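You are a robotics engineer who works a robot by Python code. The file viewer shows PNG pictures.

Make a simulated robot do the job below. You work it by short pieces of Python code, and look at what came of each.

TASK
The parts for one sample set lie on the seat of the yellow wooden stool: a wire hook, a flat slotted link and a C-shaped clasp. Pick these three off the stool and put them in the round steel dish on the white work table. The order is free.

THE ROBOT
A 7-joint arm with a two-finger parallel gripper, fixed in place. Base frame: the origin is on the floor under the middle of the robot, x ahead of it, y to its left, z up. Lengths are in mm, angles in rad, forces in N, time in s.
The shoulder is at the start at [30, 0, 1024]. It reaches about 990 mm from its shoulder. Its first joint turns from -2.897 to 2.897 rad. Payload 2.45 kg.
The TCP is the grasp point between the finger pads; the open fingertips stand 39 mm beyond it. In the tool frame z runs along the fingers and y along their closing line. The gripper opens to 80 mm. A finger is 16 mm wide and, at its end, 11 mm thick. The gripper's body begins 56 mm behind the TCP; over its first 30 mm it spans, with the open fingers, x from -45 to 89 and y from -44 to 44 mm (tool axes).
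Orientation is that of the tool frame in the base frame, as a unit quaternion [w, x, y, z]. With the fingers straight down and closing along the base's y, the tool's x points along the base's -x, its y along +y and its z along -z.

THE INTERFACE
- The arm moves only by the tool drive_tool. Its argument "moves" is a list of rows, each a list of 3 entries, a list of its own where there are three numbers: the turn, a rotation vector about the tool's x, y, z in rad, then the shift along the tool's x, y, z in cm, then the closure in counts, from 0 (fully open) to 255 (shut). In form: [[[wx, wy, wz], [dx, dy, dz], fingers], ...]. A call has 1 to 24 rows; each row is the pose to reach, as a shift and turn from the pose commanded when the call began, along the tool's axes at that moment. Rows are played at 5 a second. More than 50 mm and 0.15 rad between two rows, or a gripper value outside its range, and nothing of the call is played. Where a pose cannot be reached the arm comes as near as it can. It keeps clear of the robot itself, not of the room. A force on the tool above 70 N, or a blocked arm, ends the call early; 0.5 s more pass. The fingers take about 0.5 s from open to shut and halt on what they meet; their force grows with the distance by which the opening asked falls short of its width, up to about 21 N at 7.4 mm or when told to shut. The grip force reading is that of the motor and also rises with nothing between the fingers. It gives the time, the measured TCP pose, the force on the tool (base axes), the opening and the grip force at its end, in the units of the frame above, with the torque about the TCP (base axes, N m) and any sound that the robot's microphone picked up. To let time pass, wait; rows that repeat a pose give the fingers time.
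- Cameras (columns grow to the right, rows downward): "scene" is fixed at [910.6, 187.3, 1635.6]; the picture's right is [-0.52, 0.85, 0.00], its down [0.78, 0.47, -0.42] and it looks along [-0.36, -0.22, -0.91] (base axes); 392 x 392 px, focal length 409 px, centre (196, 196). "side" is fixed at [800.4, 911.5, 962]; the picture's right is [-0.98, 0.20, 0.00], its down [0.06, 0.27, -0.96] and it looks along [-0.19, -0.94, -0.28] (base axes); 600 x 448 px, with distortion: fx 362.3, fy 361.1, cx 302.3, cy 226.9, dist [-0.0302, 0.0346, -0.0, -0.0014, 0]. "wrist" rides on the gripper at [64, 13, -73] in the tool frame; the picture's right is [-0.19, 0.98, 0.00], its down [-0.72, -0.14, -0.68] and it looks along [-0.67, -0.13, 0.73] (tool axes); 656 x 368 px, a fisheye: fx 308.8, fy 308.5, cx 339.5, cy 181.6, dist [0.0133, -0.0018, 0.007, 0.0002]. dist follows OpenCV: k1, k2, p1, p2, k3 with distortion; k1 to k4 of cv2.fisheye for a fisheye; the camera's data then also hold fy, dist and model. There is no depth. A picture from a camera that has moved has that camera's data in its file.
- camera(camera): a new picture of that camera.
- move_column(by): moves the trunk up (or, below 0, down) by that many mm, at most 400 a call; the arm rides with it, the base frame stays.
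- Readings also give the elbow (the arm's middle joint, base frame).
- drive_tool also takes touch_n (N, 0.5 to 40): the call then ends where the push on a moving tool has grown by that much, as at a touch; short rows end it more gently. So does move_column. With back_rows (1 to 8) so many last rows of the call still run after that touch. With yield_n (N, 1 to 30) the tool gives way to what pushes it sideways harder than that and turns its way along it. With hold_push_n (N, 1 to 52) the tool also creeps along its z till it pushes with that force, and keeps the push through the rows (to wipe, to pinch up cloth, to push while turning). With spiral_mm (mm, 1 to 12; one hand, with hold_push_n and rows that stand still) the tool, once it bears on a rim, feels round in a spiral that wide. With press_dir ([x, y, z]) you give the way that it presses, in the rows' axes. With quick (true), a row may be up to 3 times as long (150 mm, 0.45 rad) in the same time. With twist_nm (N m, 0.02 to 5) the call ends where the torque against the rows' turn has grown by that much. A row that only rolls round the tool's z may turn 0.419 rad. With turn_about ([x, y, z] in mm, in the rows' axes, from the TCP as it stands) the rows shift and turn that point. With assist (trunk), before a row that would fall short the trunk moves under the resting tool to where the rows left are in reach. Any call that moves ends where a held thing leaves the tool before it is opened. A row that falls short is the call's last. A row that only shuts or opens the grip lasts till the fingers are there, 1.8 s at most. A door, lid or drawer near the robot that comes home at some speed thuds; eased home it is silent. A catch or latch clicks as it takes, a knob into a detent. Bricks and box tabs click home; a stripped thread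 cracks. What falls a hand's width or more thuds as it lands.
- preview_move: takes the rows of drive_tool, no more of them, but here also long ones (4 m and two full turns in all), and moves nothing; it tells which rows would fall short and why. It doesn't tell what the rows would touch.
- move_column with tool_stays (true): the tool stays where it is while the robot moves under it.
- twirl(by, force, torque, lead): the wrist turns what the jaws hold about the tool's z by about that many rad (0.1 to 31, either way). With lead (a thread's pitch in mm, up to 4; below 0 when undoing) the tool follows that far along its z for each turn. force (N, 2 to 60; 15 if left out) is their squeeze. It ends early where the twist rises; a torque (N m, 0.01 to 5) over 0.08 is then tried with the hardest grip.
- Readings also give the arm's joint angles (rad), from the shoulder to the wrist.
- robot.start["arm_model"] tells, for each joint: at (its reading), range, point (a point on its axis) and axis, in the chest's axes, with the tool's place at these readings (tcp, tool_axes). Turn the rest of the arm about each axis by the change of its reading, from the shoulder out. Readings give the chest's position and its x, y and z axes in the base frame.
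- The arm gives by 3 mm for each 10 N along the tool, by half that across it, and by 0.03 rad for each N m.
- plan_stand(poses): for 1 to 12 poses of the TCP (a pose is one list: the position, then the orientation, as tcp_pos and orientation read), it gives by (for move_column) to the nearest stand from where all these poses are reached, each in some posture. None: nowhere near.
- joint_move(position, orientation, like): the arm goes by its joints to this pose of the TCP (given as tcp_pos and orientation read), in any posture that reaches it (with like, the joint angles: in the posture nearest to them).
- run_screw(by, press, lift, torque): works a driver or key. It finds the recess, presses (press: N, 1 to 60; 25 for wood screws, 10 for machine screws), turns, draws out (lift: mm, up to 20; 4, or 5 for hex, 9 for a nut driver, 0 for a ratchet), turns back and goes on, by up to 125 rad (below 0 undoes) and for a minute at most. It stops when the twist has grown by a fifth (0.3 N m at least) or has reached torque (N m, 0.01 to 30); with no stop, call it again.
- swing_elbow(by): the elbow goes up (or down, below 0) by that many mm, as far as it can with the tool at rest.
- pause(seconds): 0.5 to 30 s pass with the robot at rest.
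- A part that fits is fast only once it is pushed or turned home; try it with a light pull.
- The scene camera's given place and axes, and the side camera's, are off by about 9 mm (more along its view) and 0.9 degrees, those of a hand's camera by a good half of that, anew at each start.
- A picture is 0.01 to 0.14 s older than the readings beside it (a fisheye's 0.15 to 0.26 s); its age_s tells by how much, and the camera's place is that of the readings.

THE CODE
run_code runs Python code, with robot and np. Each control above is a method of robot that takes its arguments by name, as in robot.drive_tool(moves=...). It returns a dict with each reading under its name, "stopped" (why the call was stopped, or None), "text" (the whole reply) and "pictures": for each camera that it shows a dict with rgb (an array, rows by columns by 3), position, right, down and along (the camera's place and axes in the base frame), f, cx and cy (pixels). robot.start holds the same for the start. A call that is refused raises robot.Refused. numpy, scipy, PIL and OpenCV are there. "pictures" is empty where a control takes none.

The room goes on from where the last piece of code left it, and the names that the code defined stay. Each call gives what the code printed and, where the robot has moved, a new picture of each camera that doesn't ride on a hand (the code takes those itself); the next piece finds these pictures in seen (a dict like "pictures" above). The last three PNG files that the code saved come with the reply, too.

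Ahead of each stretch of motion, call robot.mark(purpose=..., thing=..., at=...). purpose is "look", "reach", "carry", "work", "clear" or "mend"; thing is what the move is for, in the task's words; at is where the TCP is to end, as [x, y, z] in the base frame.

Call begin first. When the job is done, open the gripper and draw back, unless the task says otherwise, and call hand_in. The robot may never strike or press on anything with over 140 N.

Request:
begin()

```text
The code runs in /workdir/runs/start0.
t: 0.0
tcp_pos: [523.7, -275.1, 1086.3]
orientation: [0.0, -0.001, 1.0, 0.0]
ft_force: [-0.4, -0.4, -0.2]
ft_torque: [0.02, 0.02, -0.01]
grip_width: 79.9
grasp_force: 0.0
joint angles: [0.564, 0.414, 0.077, 1.503, -0.033, 1.225, -0.482]
elbow: [201.3, -101.7, 1381.1]
trunk travel left (down, up): [-53.0, 487.0]
chest position: [-0.3, 0.4, 1023.5]
chest axes: [[1.0, -0.0004, -0.0003], [0.0004, 1.0, 0.0001], [0.0003, -0.0001, 1.0]]
at 0 s; pictures: scene, side
```

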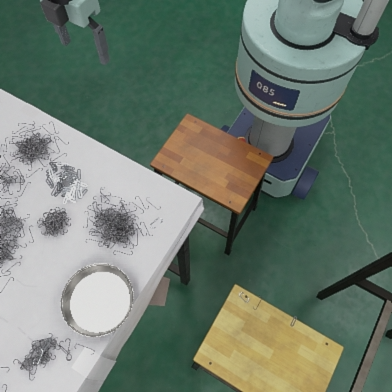

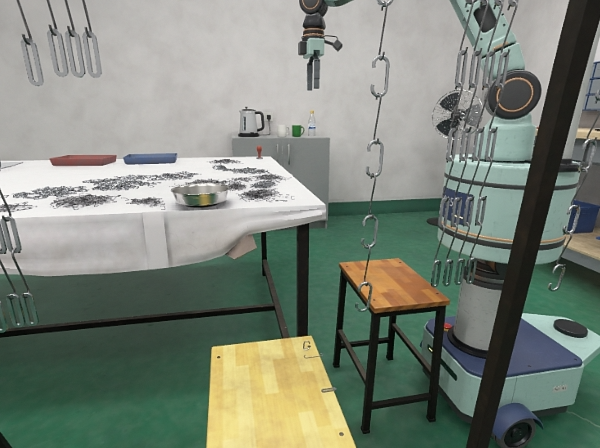

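```python
from PIL import Image
import cv2
s=robot.start
print(s.keys())
for k,v in s.items():
    if k not in('pictures',): print(k,v)
for n,p in s['pictures'].items():
    print(n,{k:v for k,v in p.items() if k!='rgb'})
def crop(p,box,sc,fn):
    im=Image.fromarray(p['rgb'] if isinstance(p,dict) else p).crop(box)
    im=im.resize((int(im.width*sc),int(im.height*sc)),Image.BICUBIC); im.save(fn)
crop(s['pictures']['scene'],(180,260,360,392),6,'a.png')
crop(s['pictures']['side'],(190,320,380,448),6,'b.png')
w=robot.camera(camera='wrist')
print(w['text'])
p=w['pictures']['wrist'];print({k:v for k,v in p.items() if k!='rgb'})
crop(p,(0,0,656,368),2,'c.png')
```

```text
dict_keys(['stopped', 'text', 't', 'tcp_pos', 'orientation', 'ft_force', 'ft_torque', 'grip_width', 'grasp_force', 'joint angles', 'elbow', 'trunk travel left (down, up)', 'chest position', 'chest axes', 'pictures', 'arm_model'])
stopped None
text t: 0.0
tcp_pos: [523.7, -275.1, 1086.3]
orientation: [0.0, -0.001, 1.0, 0.0]
ft_force: [-0.4, -0.4, -0.2]
ft_torque: [0.02, 0.02, -0.01]
grip_width: 79.9
grasp_force: 0.0
joint angles: [0.564, 0.414, 0.077, 1.503, -0.033, 1.225, -0.482]
elbow: [201.3, -101.7, 1381.1]
trunk travel left (down, up): [-53.0, 487.0]
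chest position: [-0.3, 0.4, 1023.5]
chest axes: [[1.0, -0.0004, -0.0003], [0.0004, 1.0, 0.0001], [0.0003, -0.0001, 1.0]]
t 0.0
tcp_pos [523.7, -275.1, 1086.3]
orientation [0.0, -0.001, 1.0, 0.0]
ft_force [-0.4, -0.4, -0.2]
ft_torque [0.02, 0.02, -0.01]
grip_width 79.9
grasp_force 0.0
joint angles [0.564, 0.414, 0.077, 1.503, -0.033, 1.225, -0.482]
elbow [201.3, -101.7, 1381.1]
trunk travel left (down, up) [-53.0, 487.0]
chest position [-0.3, 0.4, 1023.5]
chest axes [[1.0, -0.0004, -0.0003], [0.0004, 1.0, 0.0001], [0.0003, -0.0001, 1.0]]
arm_model {'at': [0.56339, 0.41347, 0.07645, 1.50343, -0.03264, 1.22592, -0.48206], 'range': [[-2.86234, 2.86234], [-1.46608, 2.05949], [-2.56563, 2.56563], [0.03491, 2.56563], [-2.86234, 2.86234], [-2.00713, 2.00713], [-3.00197, 3.00197]], 'point': [[29.7, 0.1, -172.8], [29.7, 0.1, 0.3], [71.0, -26.0, 111.7], [199.5, -103.7, 355.9], [310.6, -163.3, 352.6], [522.9, -274.4, 266.6], [522.9, -274.4, 196.6]], 'axis': [[0.0003, -0.0001, -1.0], [0.534, 0.8455, 0.0001], [0.3394, -0.2145, 0.9158], [0.4733, 0.8803, 0.0308], [0.8338, -0.4365, -0.3379], [0.4638, 0.8859, 0.0001], [0.0003, 0.0, -1.0]], 'slides': [False, False, False, False, False, False, False], 'tcp': [523.0, -274.5, 63.0], 'tool_axes': [[-1.0, 0.0003, -0.0003], [0.0003, 1.0, 0.0], [0.0003, 0.0, -1.0]]}
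scene {'position': array([ 910.6,  187.3, 1635.6]), 'right': array([-0.5195,  0.8545,  0.    ]), 'down': array([ 0.7755,  0.4715, -0.4199]), 'along': array([-0.3588, -0.2182, -0.9076]), 'f': 408.6, 'cx': 196.0, 'cy': 196.0, 'age_s': 0.041}
wrist {'position': array([ 459.3, -261.6, 1158.2]), 'right': array([1.946e-01, 9.809e-01, 3.000e-04]), 'down': array([ 0.719 , -0.1429,  0.6801]), 'along': array([ 0.6672, -0.1321, -0.7331]), 'f': 308.8, 'cx': 339.5, 'cy': 181.6, 'fy': 308.5, 'dist': array([ 0.0133, -0.0018,  0.007 ,  0.0002]), 'model': 'fisheye', 'age_s': 0.216}
side {'position': array([800.4, 911.5, 962. ]), 'right': array([-0.98  ,  0.1992,  0.    ]), 'down': array([ 0.0556,  0.2738, -0.9602]), 'along': array([-0.1913, -0.9409, -0.2794]), 'f': 362.3, 'cx': 302.3, 'cy': 226.9, 'fy': 361.1, 'dist': array([-0.0302,  0.0346, -0.    , -0.0014,  0.    ]), 'model': 'radial', 'age_s': 0.05}
taken
{'position': array([ 459.3, -261.6, 1158.2]), 'right': array([1.946e-01, 9.809e-01, 3.000e-04]), 'down': array([ 0.719 , -0.1429,  0.6801]), 'along': array([ 0.6672, -0.1321, -0.7331]), 'f': 308.8, 'cx': 339.5, 'cy': 181.6, 'fy': 308.5, 'dist': array([ 0.0133, -0.0018,  0.007 ,  0.0002]), 'model': 'fisheye', 'age_s': 0.216}
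at 0 s; pictures: a.png, b.png, c.png
```

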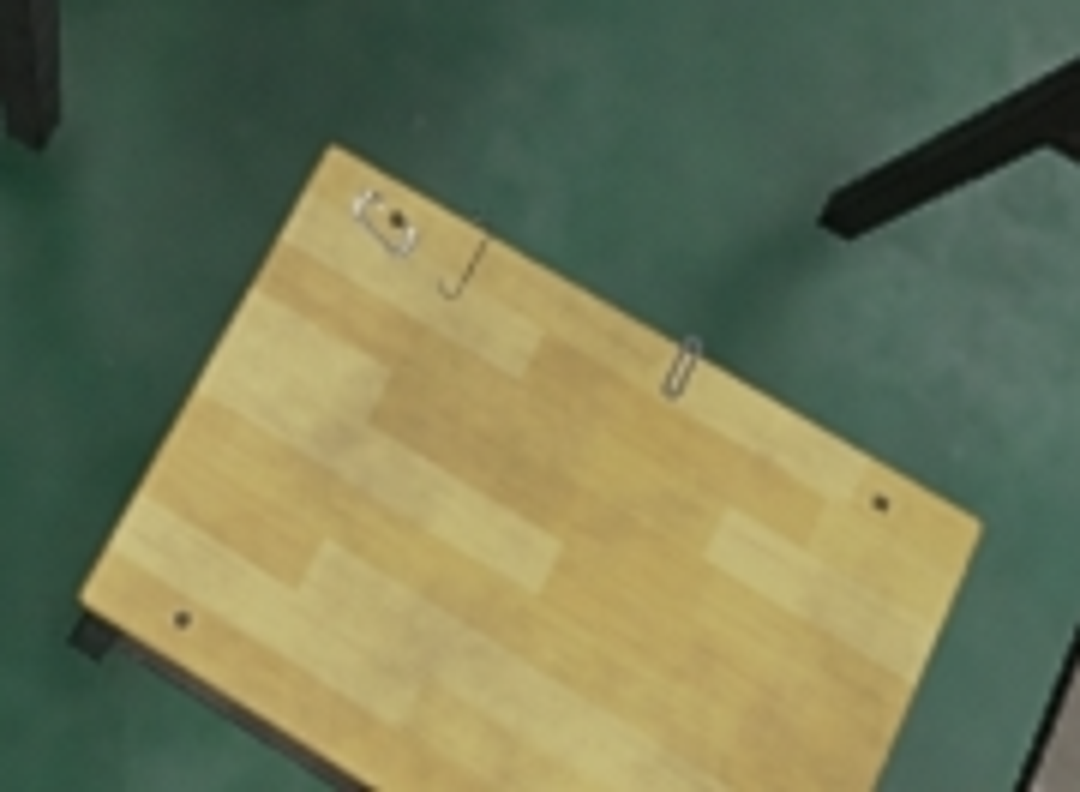

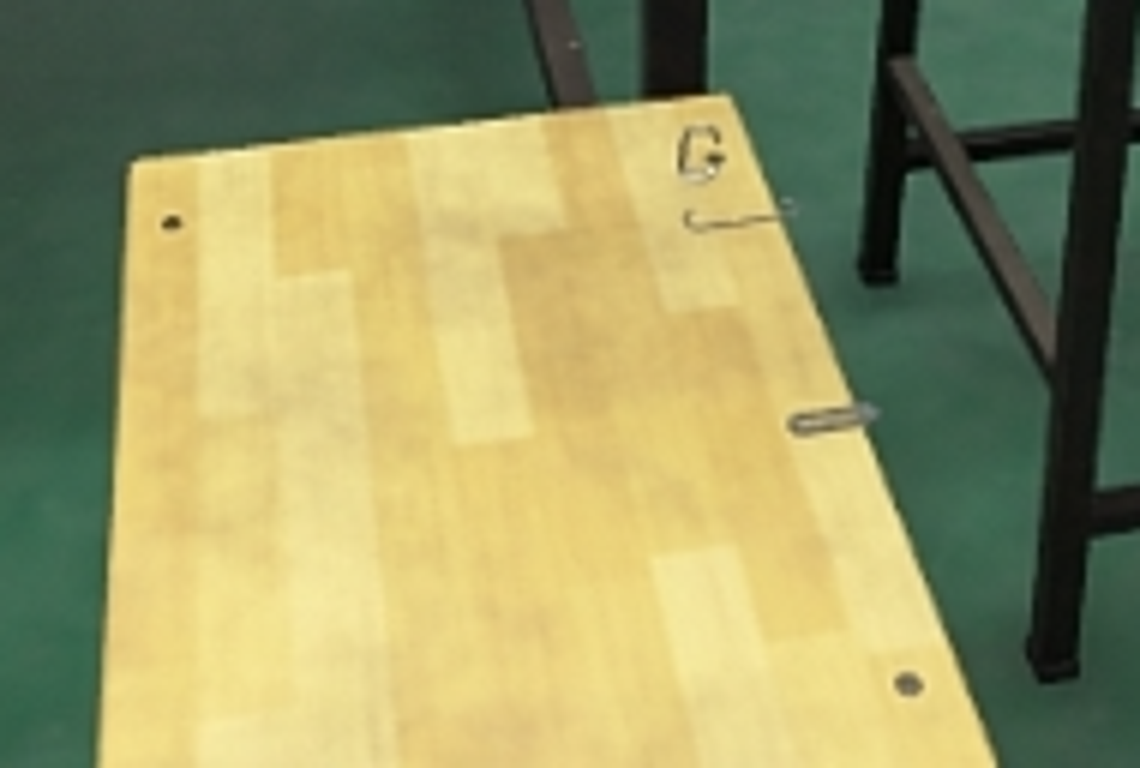

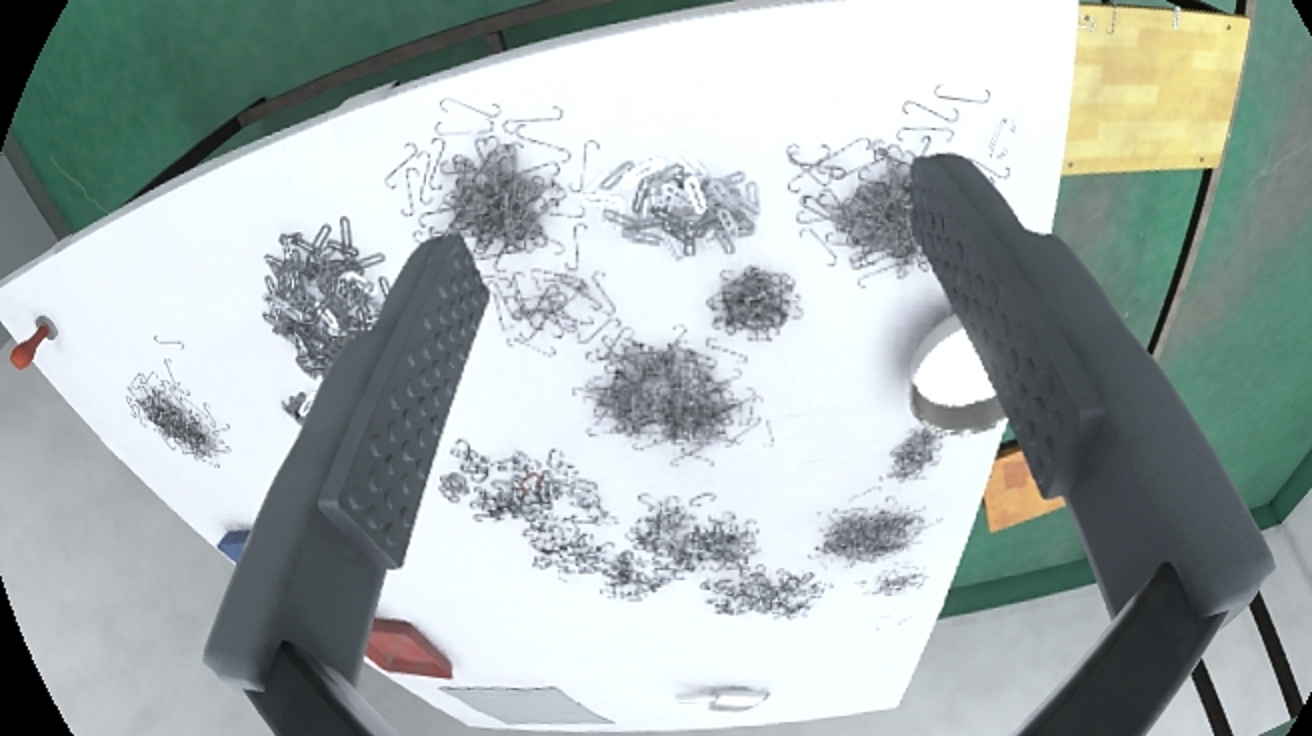

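```python
from scipy.spatial.transform import Rotation as Rot
def cam_R(p):
    R=np.array([p['right'],p['down'],p['along']],float).T
    u,_,vt=np.linalg.svd(R); return u@vt
def Kof(p): return np.array([[p['f'],0,p['cx']],[0,p.get('fy',p['f']),p['cy']],[0,0,1.]])
def ray(p,uv):
    uv=np.array(uv,float).reshape(-1,1,2);K=Kof(p)
    m=p.get('model')
    if m=='fisheye': n=cv2.fisheye.undistortPoints(uv,K,np.array(p['dist'],float))
    elif m=='radial': n=cv2.undistortPoints(uv,K,np.array(p['dist'],float))
    else: n=cv2.undistortPoints(uv,K,None)
    n=n.reshape(-1,2); d=np.c_[n,np.ones(len(n))]@cam_R(p).T
    d/=np.linalg.norm(d,axis=1)[:,None]
    return d if len(d)>1 else d[0]
def proj(p,X):
    X=np.array(X,float).reshape(-1,3); c=(X-p['position'])@cam_R(p);K=Kof(p);m=p.get('model')
    z=np.zeros(3)
    if m=='fisheye': uv=cv2.fisheye.projectPoints(c.reshape(-1,1,3),z,z,K,np.array(p['dist'],float))[0]
    else: uv=cv2.projectPoints(c,z,z,K,np.array(p['dist'],float) if m=='radial' else None)[0]
    uv=uv.reshape(-1,2); return uv if len(uv)>1 else uv[0]
def onz(p,uv,z):
    d=ray(p,uv);o=np.array(p['position'])
    if d.ndim==1: return o+d*(z-o[2])/d[2]
    return o+d*((z-o[2])/d[:,2])[:,None]
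def tri(obs):
    A=np.zeros((3,3));b=np.zeros(3)
    for p,uv in obs:
        d=ray(p,uv);M=np.eye(3)-np.outer(d,d);A+=M;b+=M@p['position']
    X=np.linalg.solve(A,b)
    return X,[round(float(np.linalg.norm(np.cross(X-p['position'],ray(p,uv)))),1) for p,uv in obs]
np.set_printoptions(precision=1,suppress=True)
S=s['pictures']['scene'];D=s['pictures']['side'];W0=p
def cs(x,y): return (180+x/6-.5,260+y/6-.5)
def cd(x,y): return (190+x/6-.5,320+y/6-.5)
pts={'corner0':(cs(332,143),cd(728,95)),'corner1':(cs(80,598),cd(131,163)),'screw1':(cs(182,620),cd(171,222)),'screw2':(cs(880,503),cd(908,684)),'screw0':(cs(397,218),cd(714,158)),'clasp':(cs(385,223),cd(700,155)),'link':(cs(682,369),cd(835,418)),'hookbend':(cs(449,297),cd(688,220))}
for k,(a,b) in pts.items(): print(k,*tri([(S,a),(D,b)]))
print('dish',tri([(S,(97.5,299.5)),(D,(199.5,189))]))
print('table corner',tri([(S,(201,197)),(D,(325,205))]))
crop(S,(0,0,392,392),3,'a.png');crop(D,(0,0,600,448),2.3,'b.png')
```

```text
corner0 [622.7 144.3 451.2] [0.0, 0.0]
corner1 [862.1 147.3 453.5] [1.1, 1.1]
screw1 [846.1 191.  455.2] [0.8, 0.8]
screw2 [636.  439.  445.8] [0.3, 0.3]
screw0 [638.3 188.4 452.7] [0.0, 0.0]
clasp [643.2 184.6 452.2] [0.1, 0.1]
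link [629.8 335.3 450. ] [0.3, 0.3]
hookbend [657.6 226.8 454. ] [0.8, 0.8]
dish (array([878.8, -66.4, 791.9]), [0.9, 0.9])
table corner (array([551.7, -15. , 744.5]), [2.5, 2.5])
at 0 s; pictures: a.png, b.png
```

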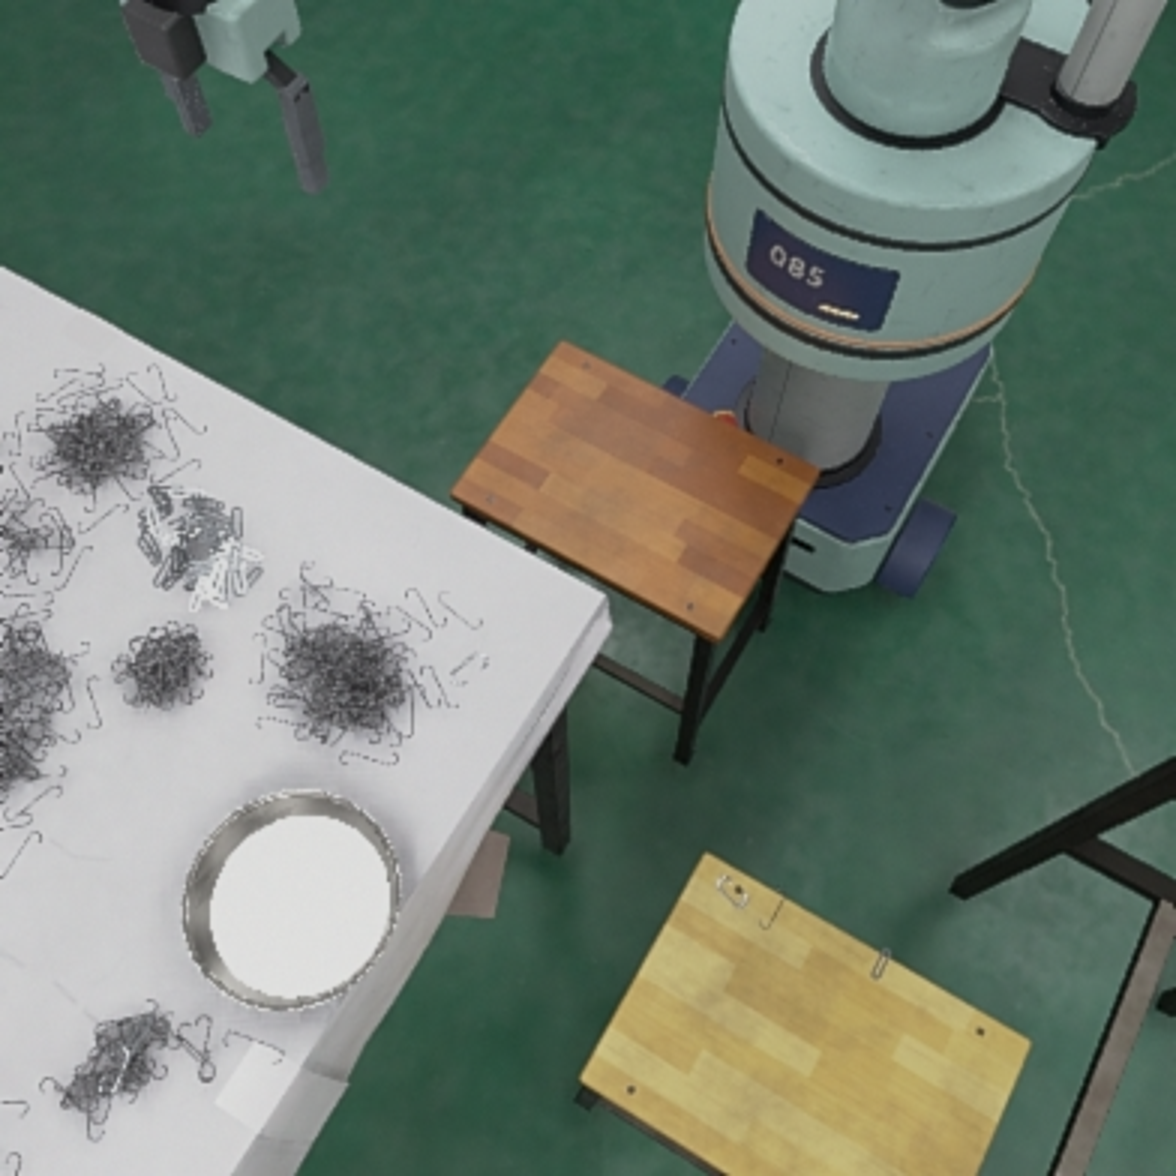

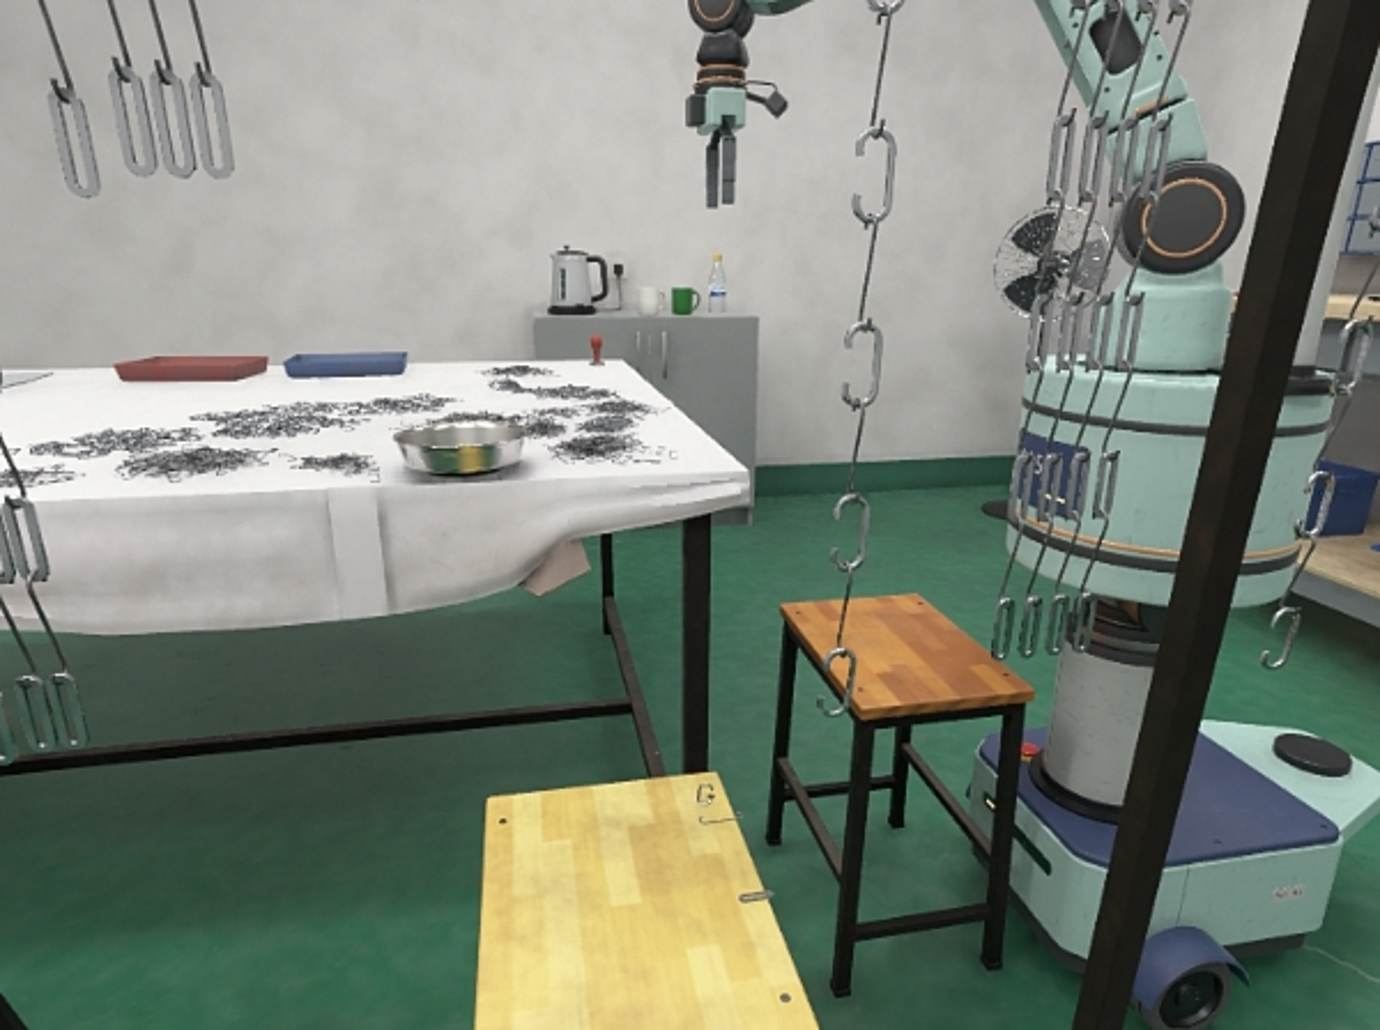

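```python
for uv in [(184,905),(401,885),(300,790),(288,1010)]:
    print('rim',onz(S,(uv[0]/3-.5,uv[1]/3-.5),790))
for uv in [(209,905),(391,905),(303,814),(295,997)]:
    print('bottom',onz(S,(uv[0]/3-.5,uv[1]/3-.5),750))
for uv in [(604,593),(450,845),(305,1075),(240,1176),(0,268)]:
    print('table',onz(S,(uv[0]/3-.5,uv[1]/3-.5),748))
for uv in [(563,342),(822,470),(718,638),(452,494)]:
    print('brown stool',onz(S,(uv[0]/3-.5,uv[1]/3-.5),452))
print('rack foot',onz(S,(958/3,890/3),0))
for n,uv in dict(c1=(360,198),c2=(412,246),h1=(449,297),h2=(488,238),l1=(672,396),l2=(693,339),corner=(983,522)).items(): print(n,onz(S,cs(*uv),452))
R0=np.array([[-1,0,0],[0,1,0],[0,0,-1.]])
def quat(R):
    q=Rot.from_matrix(R).as_quat(); return [q[3],q[0],q[1],q[2]]
def Rq(q): return Rot.from_quat([q[1],q[2],q[3],q[0]]).as_matrix()
def Rt(yaw=0,tilt=0):
    # tilt>0: fingers point outward (+x)
    return Rot.from_euler('z',yaw,degrees=True).as_matrix()@Rot.from_euler('y',-tilt,degrees=True).as_matrix()@R0
def P(pos,R): return [float(v) for v in list(pos)+quat(R)]
for nm,ps in dict(clasp=[P([643,185,490],Rt())],hook=[P([640,225,490],Rt())],link=[P([632,335,490],Rt())],dish0=[P([850,-66,800],Rt())],dish15=[P([850,-66,800],Rt(0,15))],dish20=[P([855,-66,800],Rt(0,20))],dish25=[P([860,-66,800],Rt(0,25))]).items():
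    print(nm,robot.plan_stand(poses=ps)['text'])
crop(S,(50,250,145,345),10,'a.png');crop(D,(160,170,240,220),12,'b.png');crop(D,(295,332,340,402),14,'c.png')
```

```text
rim [ 921.1 -128.6  790. ]
rim [833.5 -10.4 790. ]
rim [ 816.  -109.7  790. ]
rim [938.8 -27.1 790. ]
bottom [ 912.4 -128.4  750. ]
bottom [845.1 -17.8 750. ]
bottom [ 824.8 -110.9  750. ]
bottom [930.7 -38.3 750. ]
table [556.3 -14.6 748. ]
table [787.5  -6.4 748. ]
table [967.6  -2.6 748. ]
table [1039.    -1.8  748. ]
table [ 562.9 -650.6  748. ]
brown stool [ 185.4 -290.   452. ]
brown stool [182.8  47.9 452. ]
brown stool [420.7  46.5 452. ]
brown stool [ 422.3 -287.2  452. ]
rack foot [385.6 439.5   0. ]
c1 [639.1 168.7 452. ]
c2 [646.1 200.7 452. ]
h1 [658.  226.9 452. ]
h2 [624.  229.9 452. ]
l1 [644.  336.3 452. ]
l2 [615.6 333.5 452. ]
corner [620.4 481.  452. ]
clasp by: 0.0
hook by: 0.0
link by: None
dish0 by: None
dish15 by: None
dish20 by: None
dish25 by: None
at 0 s; pictures: scene, side, a.png, b.png, c.png
```

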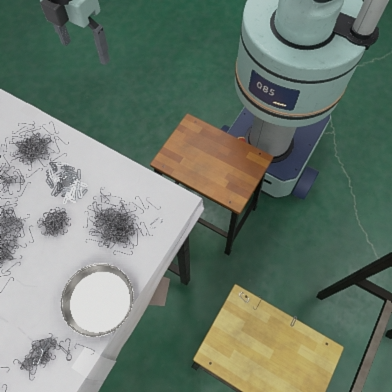

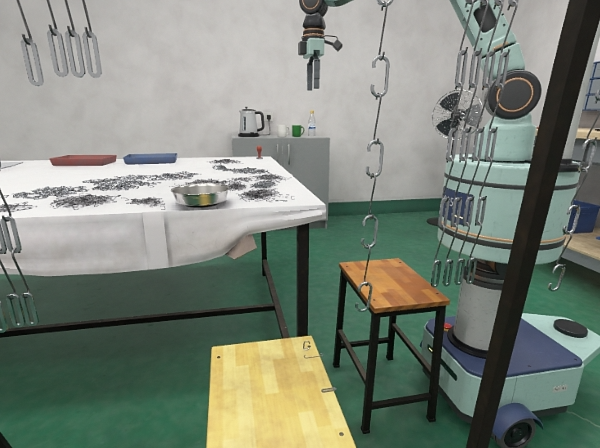

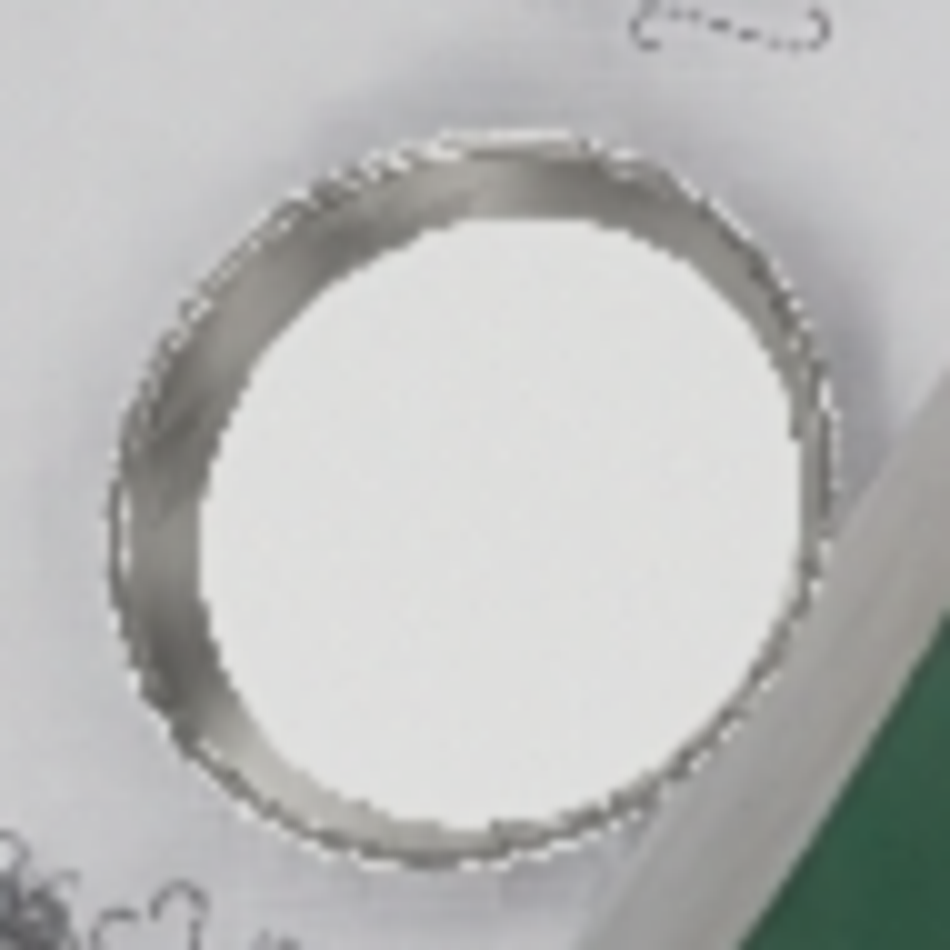

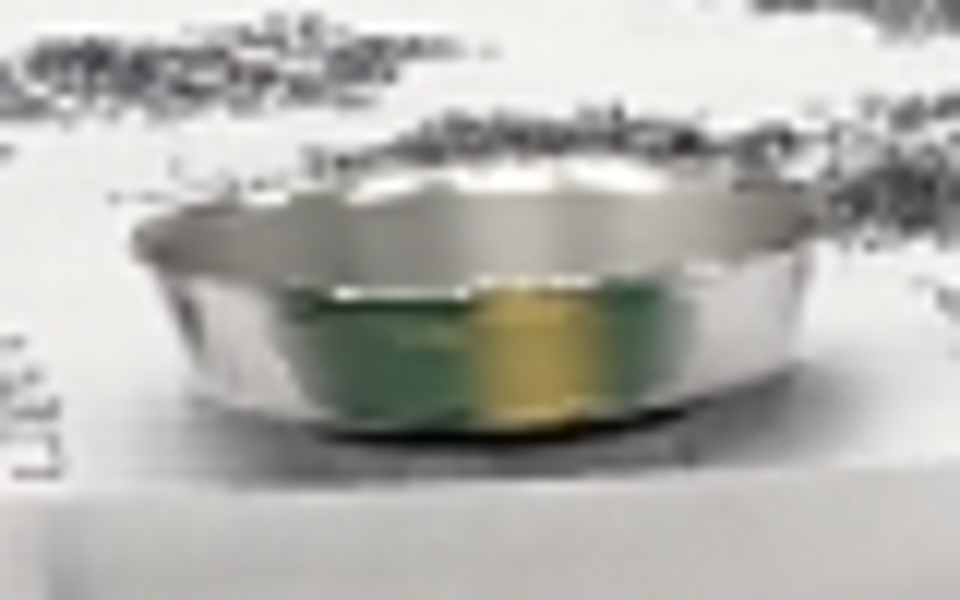

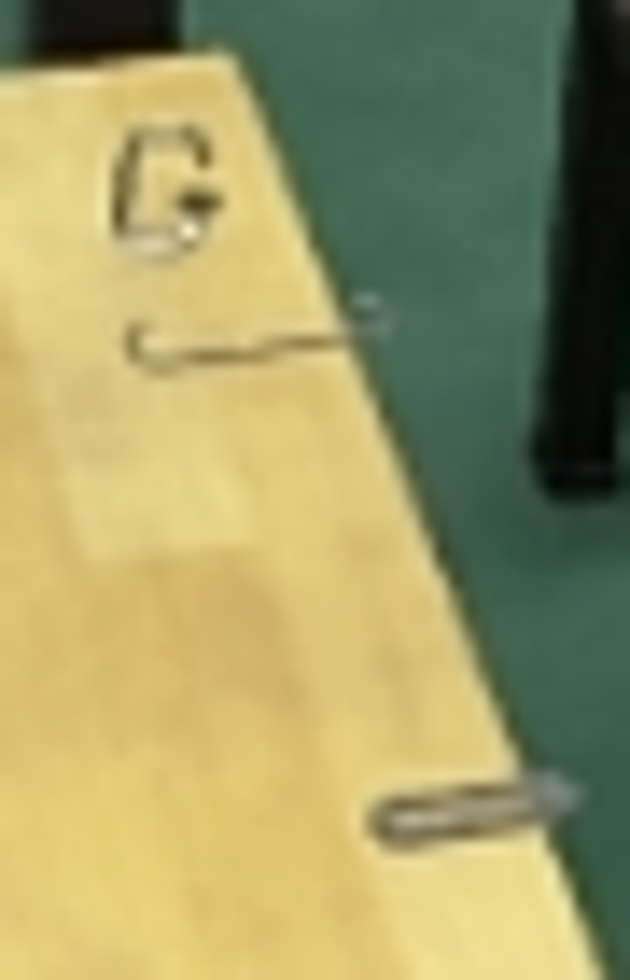

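```python
def ps(pos,R): return robot.plan_stand(poses=[P(pos,R)])['text']
def Rrad(pos,tilt,yaw=0):
    a=np.arctan2(pos[1],pos[0]-30); ax=np.array([np.sin(a),-np.cos(a),0])
    return Rot.from_rotvec(ax*np.radians(tilt)).as_matrix()@Rt(yaw)
for x in (820,840,860,875):
    print(x,[(t,ps([x,-68,800],Rt(0,t))) for t in (15,20,25,30,35,40,45,50)])
for z in (490,500,505):
    print('link',z,[(t,ps([632-45*np.sin(np.radians(t)),335,z],Rt(0,t))) for t in (0,3,5,8,10,15,20)])
cur_p=np.array(s['tcp_pos']);cur_R=Rq(s['orientation'])
def row(pos,R,g,p0=None,R0_=None):
    p0=cur_p if p0 is None else p0;R0_=cur_R if R0_ is None else R0_
    return [[float(v) for v in Rot.from_matrix(R0_.T@R).as_rotvec()],[float(v) for v in R0_.T@(np.array(pos)-p0)/10],int(round(g))]
print(robot.preview_move(moves=[row([600,150,900],Rt(),0),row([643,185,600],Rt(),0),row([643,185,495],Rt(),0),row([640,227,495],Rt(),0),row([632,335,495],Rt(),0)])['text'])
print(robot.preview_move(moves=[row([850,-68,800],Rt(0,20),0)])['text'])
```

```text
820 [(15, 'by: 0.0'), (20, 'by: 0.0'), (25, 'by: 0.0'), (30, 'by: 0.0'), (35, 'by: 0.0'), (40, 'by: 0.0'), (45, 'by: 0.0'), (50, 'by: 0.0')]
840 [(15, 'by: None'), (20, 'by: 0.0'), (25, 'by: 0.0'), (30, 'by: 0.0'), (35, 'by: 0.0'), (40, 'by: 0.0'), (45, 'by: 0.0'), (50, 'by: 0.0')]
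860 [(15, 'by: None'), (20, 'by: None'), (25, 'by: None'), (30, 'by: 0.0'), (35, 'by: 0.0'), (40, 'by: 0.0'), (45, 'by: 0.0'), (50, 'by: 0.0')]
875 [(15, 'by: None'), (20, 'by: None'), (25, 'by: None'), (30, 'by: None'), (35, 'by: 0.0'), (40, 'by: 0.0'), (45, 'by: 0.0'), (50, 'by: 0.0')]
link 490 [(0, 'by: None'), (3, 'by: None'), (5, 'by: None'), (8, 'by: 0.0'), (10, 'by: 0.0'), (15, 'by: 0.0'), (20, 'by: 0.0')]
link 500 [(0, 'by: None'), (3, 'by: None'), (5, 'by: 0.0'), (8, 'by: 0.0'), (10, 'by: 0.0'), (15, 'by: 0.0'), (20, 'by: 0.0')]
link 505 [(0, 'by: None'), (3, 'by: None'), (5, 'by: 0.0'), (8, 'by: 0.0'), (10, 'by: 0.0'), (15, 'by: 0.0'), (20, 'by: 0.0')]
every row is in reach
every row is in reach
at 0 s; pictures: scene, side
```

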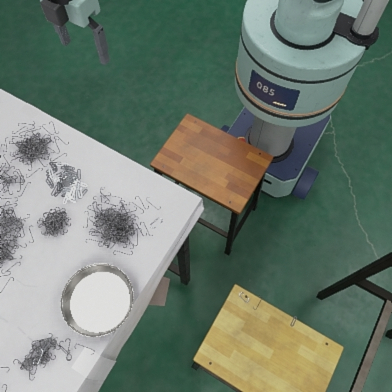

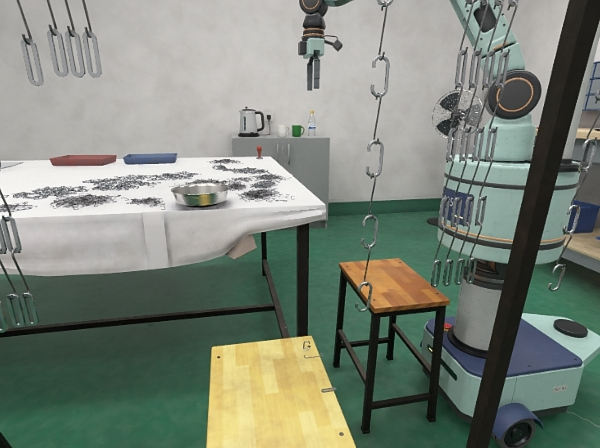

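```python
from scipy.spatial.transform import Slerp
from math import comb
cmd_p=np.array(s['tcp_pos'],float);cmd_R=Rq(s['orientation']);cmd_g=0
def bez(ctrl,n=400):
    c=np.array(ctrl,float);k=len(c)-1;t=np.linspace(0,1,n)[:,None]
    return sum(comb(k,i)*t**i*(1-t)**(k-i)*c[i] for i in range(k+1))
def profile(n,ramp=0.3):
    t=np.linspace(0,1,2001);v=np.minimum(1,np.minimum(t,1-t)/ramp);v=np.sin(v*np.pi/2);u=np.cumsum(v);u/=u[-1]
    return np.interp(np.arange(1,n+1)/n,t,u)
def plan(ctrl,R,g,n,ramp=0.3,rwin=(0,1),gwin=(0,1)):
    pts=bez([cmd_p]+list(ctrl));L=np.r_[0,np.cumsum(np.linalg.norm(np.diff(pts,axis=0),axis=1))]
    sl=Slerp([0,1],Rot.from_matrix([cmd_R,R]));out=[]
    for u in profile(n,ramp):
        p=np.array([np.interp(u*L[-1],L,pts[:,i]) for i in range(3)])
        a=np.clip((u-rwin[0])/(rwin[1]-rwin[0]),0,1); b=np.clip((u-gwin[0])/(gwin[1]-gwin[0]),0,1)
        if rwin!=(0,1): a=a*a*(3-2*a)
        out.append((p,sl([a]).as_matrix()[0],cmd_g+(g-cmd_g)*b))
    return out
def rows_of(path): return [row(p,R,g,cmd_p,cmd_R) for p,R,g in path]
log=[]
def run(path,**kw):
    global cmd_p,cmd_R,cmd_g,last
    last=robot.drive_tool(moves=rows_of(path),**kw);log.append(last)
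    print(last['text'])
    if last['stopped']:
        cmd_p=np.array(last['tcp_pos'],float);cmd_R=Rq(last['orientation']);cmd_g=path[-1][2]
    else: cmd_p,cmd_R,cmd_g=path[-1]
    return last
def steps(path):
    ps_=np.array([cmd_p]+[p for p,_,_ in path]);return np.linalg.norm(np.diff(ps_,axis=0),axis=1)
shots=[]
def shot():
    p=robot.camera(camera='wrist')['pictures']['wrist'];p['tcp']=np.array(last['tcp_pos']);p['R']=Rq(last['orientation']);p['w']=last['grip_width'];shots.append(p);return p
path=plan([[590,-20,1080],[638,228,950],[638,228,610]],Rt(),200,24,ramp=0.28,gwin=(0.1,0.8))
print(steps(path));print(np.array([p for p,_,_ in path]))
pv=robot.preview_move(moves=rows_of(path))['text'];print(pv)
if 'every row' in pv and steps(path).max()<50:
    robot.mark(purpose='reach',thing='wire hook',at=[638,228,500])
    run(path)
    p=shot();crop(p,(0,0,656,368),2,'c.png')
```

```text
[ 4.9 14.3 22.9 30.2 35.9 39.7 41.3 41.4 41.4 41.4 41.4 41.4 41.4 41.4
 41.4 41.4 41.4 41.3 39.6 35.9 30.1 22.8 14.1  4.8]
[[ 524.9 -270.4 1086.2]
 [ 528.5 -256.6 1085.6]
 [ 534.1 -234.5 1084.2]
 [ 541.4 -205.3 1081.4]
 [ 550.  -170.8 1076.4]
 [ 559.1 -132.9 1068.9]
 [ 568.3  -94.  1058.6]
 [ 577.2  -55.7 1045.6]
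 [ 585.7  -18.4 1029.7]
 [ 593.8   17.6 1010.8]
 [ 601.3   51.8  988.7]
 [ 608.2   83.9  963.4]
 [ 614.5  113.3  935. ]
 [ 620.1  139.8  903.7]
 [ 624.9  162.9  869.6]
 [ 628.9  182.3  833.3]
 [ 632.1  198.2  795.1]
 [ 634.5  210.4  755.8]
 [ 636.2  218.9  717.1]
 [ 637.2  224.1  681.6]
 [ 637.7  226.7  651.6]
 [ 637.9  227.7  628.9]
 [ 638.   228.   614.8]
 [ 638.   228.   610. ]]
every row is in reach
t: 5.3
tcp_pos: [640.2, 228.4, 607.9]
orientation: [0.001, 0.002, 1.0, -0.001]
ft_force: [0.5, -0.3, 0.0]
ft_torque: [-0.03, -0.03, 0.01]
grip_width: 17.7
grasp_force: 0.0
joint angles: [-0.29, 1.304, 0.119, 1.222, -0.197, 0.627, 0.485]
elbow: [415.5, 119.8, 1095.3]
joints allow a turn about the tool's z of: [3.142, -4.014]
trunk travel left (down, up): [-53.0, 487.0]
chest position: [-0.1, 0.6, 1024.0]
chest axes: [[1.0, 0.0001, -0.0004], [-0.0001, 1.0, -0.0001], [0.0004, 0.0001, 1.0]]
at 5 s; pictures: scene, side, c.png
```

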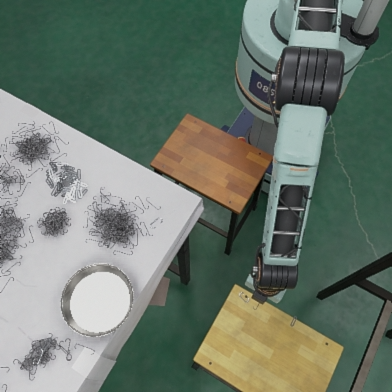

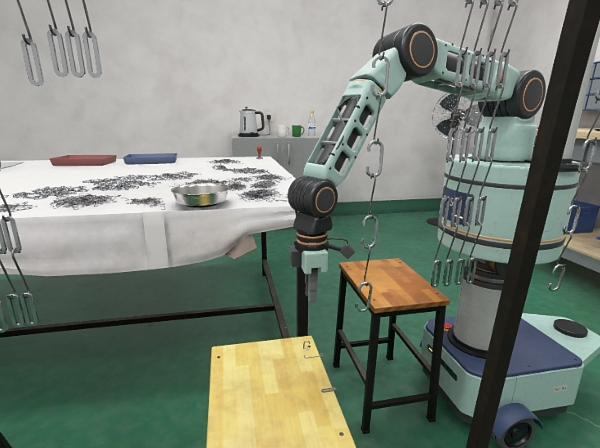

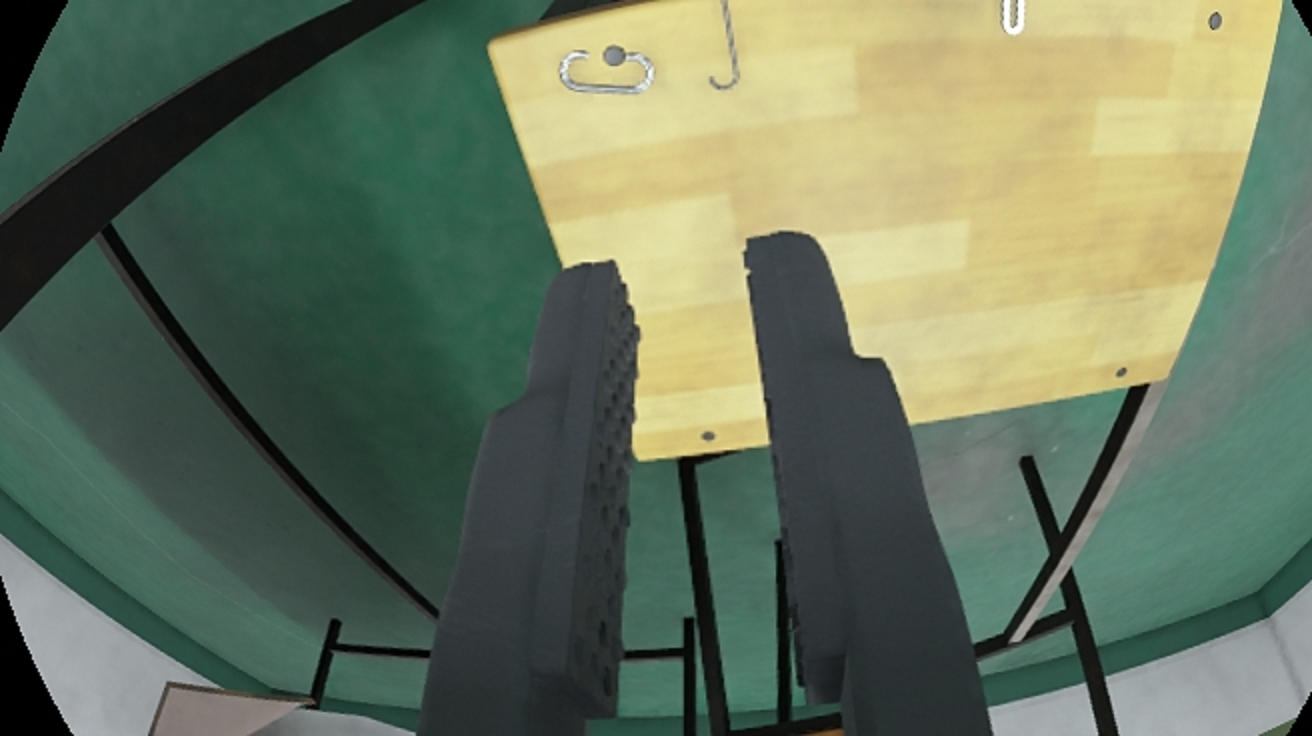

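```python
def ortho(p,z,xr,yr,sc,fn=None,grid=10,marks=()):
    xs=np.arange(xr[0],xr[1],1/sc);ys=np.arange(yr[0],yr[1],1/sc)
    Y,X=np.meshgrid(ys,xs);uv=proj(p,np.c_[X.ravel(),Y.ravel(),np.full(X.size,z)]).astype(np.float32)
    im=cv2.remap(p['rgb'],uv[:,0].reshape(X.shape),uv[:,1].reshape(X.shape),cv2.INTER_CUBIC)
    im=np.ascontiguousarray(im)
    if grid:
        for x in range(int(np.ceil(xr[0]/grid)*grid),int(xr[1]),grid):
            cv2.putText(im,str(x),(0,int((x-xr[0])*sc)+4),0,0.45,(255,0,0),1)
            for y in range(int(np.ceil(yr[0]/grid)*grid),int(yr[1]),grid):
                cv2.circle(im,(int((y-yr[0])*sc),int((x-xr[0])*sc)),1,(255,0,0),-1)
        for y in range(int(np.ceil(yr[0]/grid)*grid),int(yr[1]),grid): cv2.putText(im,str(y),(int((y-yr[0])*sc)-14,12),0,0.45,(255,0,0),1)
    for m in marks: cv2.circle(im,(int((m[1]-yr[0])*sc),int((m[0]-xr[0])*sc)),3,(0,0,255),-1)
    if fn: Image.fromarray(im).save(fn)
    return im
def avgshot(n=4):
    p=shot();acc=p['rgb'].astype(float)
    for i in range(n-1): acc+=robot.camera(camera='wrist')['pictures']['wrist']['rgb']
    p['rgb']=np.round(acc/n).astype(np.uint8);return p
w=robot.camera(camera='wrist');print({k:v for k,v in w.items() if k!='pictures'})
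print(shots[0]['position'],w['pictures']['wrist']['position'])
W1=avgshot()
ortho(W1,452,(605,680),(135,255),10,'a.png')
crop(W1,(260,0,440,190),6,'b.png')
crop(seen['side'],(285,235,365,370),8,'c.png')
h=lambda x,y:(x/2-.5,y/2-.5)
for k,uv in dict(corner0=h(488,46),corner1=h(636,462),screw1=h(709,436),screw2=h(1215,21),screw0=h(614,56)).items():
    print(k,onz(W1,uv,452),tri([(S,pts[k][0]),(D,pts[k][1]),(W1,uv)]))
```

```text
{'stopped': None, 'text': 'taken', 'taken': ''}
[575.7 241.9 682.2] [575.7 241.9 682.2]
corner0 [612.4 161.3 452. ] (array([619.5, 149.4, 447.7]), [5.7, 6.8, 11.4])
corner1 [860.4 157.9 452. ] (array([861.9, 151.7, 453.2]), [4.6, 2.7, 6.3])
screw1 [844.9 205.1 452. ] (array([845.3, 197.1, 455.4]), [6.3, 3.5, 8.6])
screw2 [630.6 469.5 452. ] (array([635.1, 447. , 460.1]), [11.2, 6.1, 13.1])
screw0 [628.8 206.4 452. ] (array([635.6, 195.5, 451.8]), [7.6, 6.1, 12.5])
at 5 s; pictures: a.png, b.png, c.png
```

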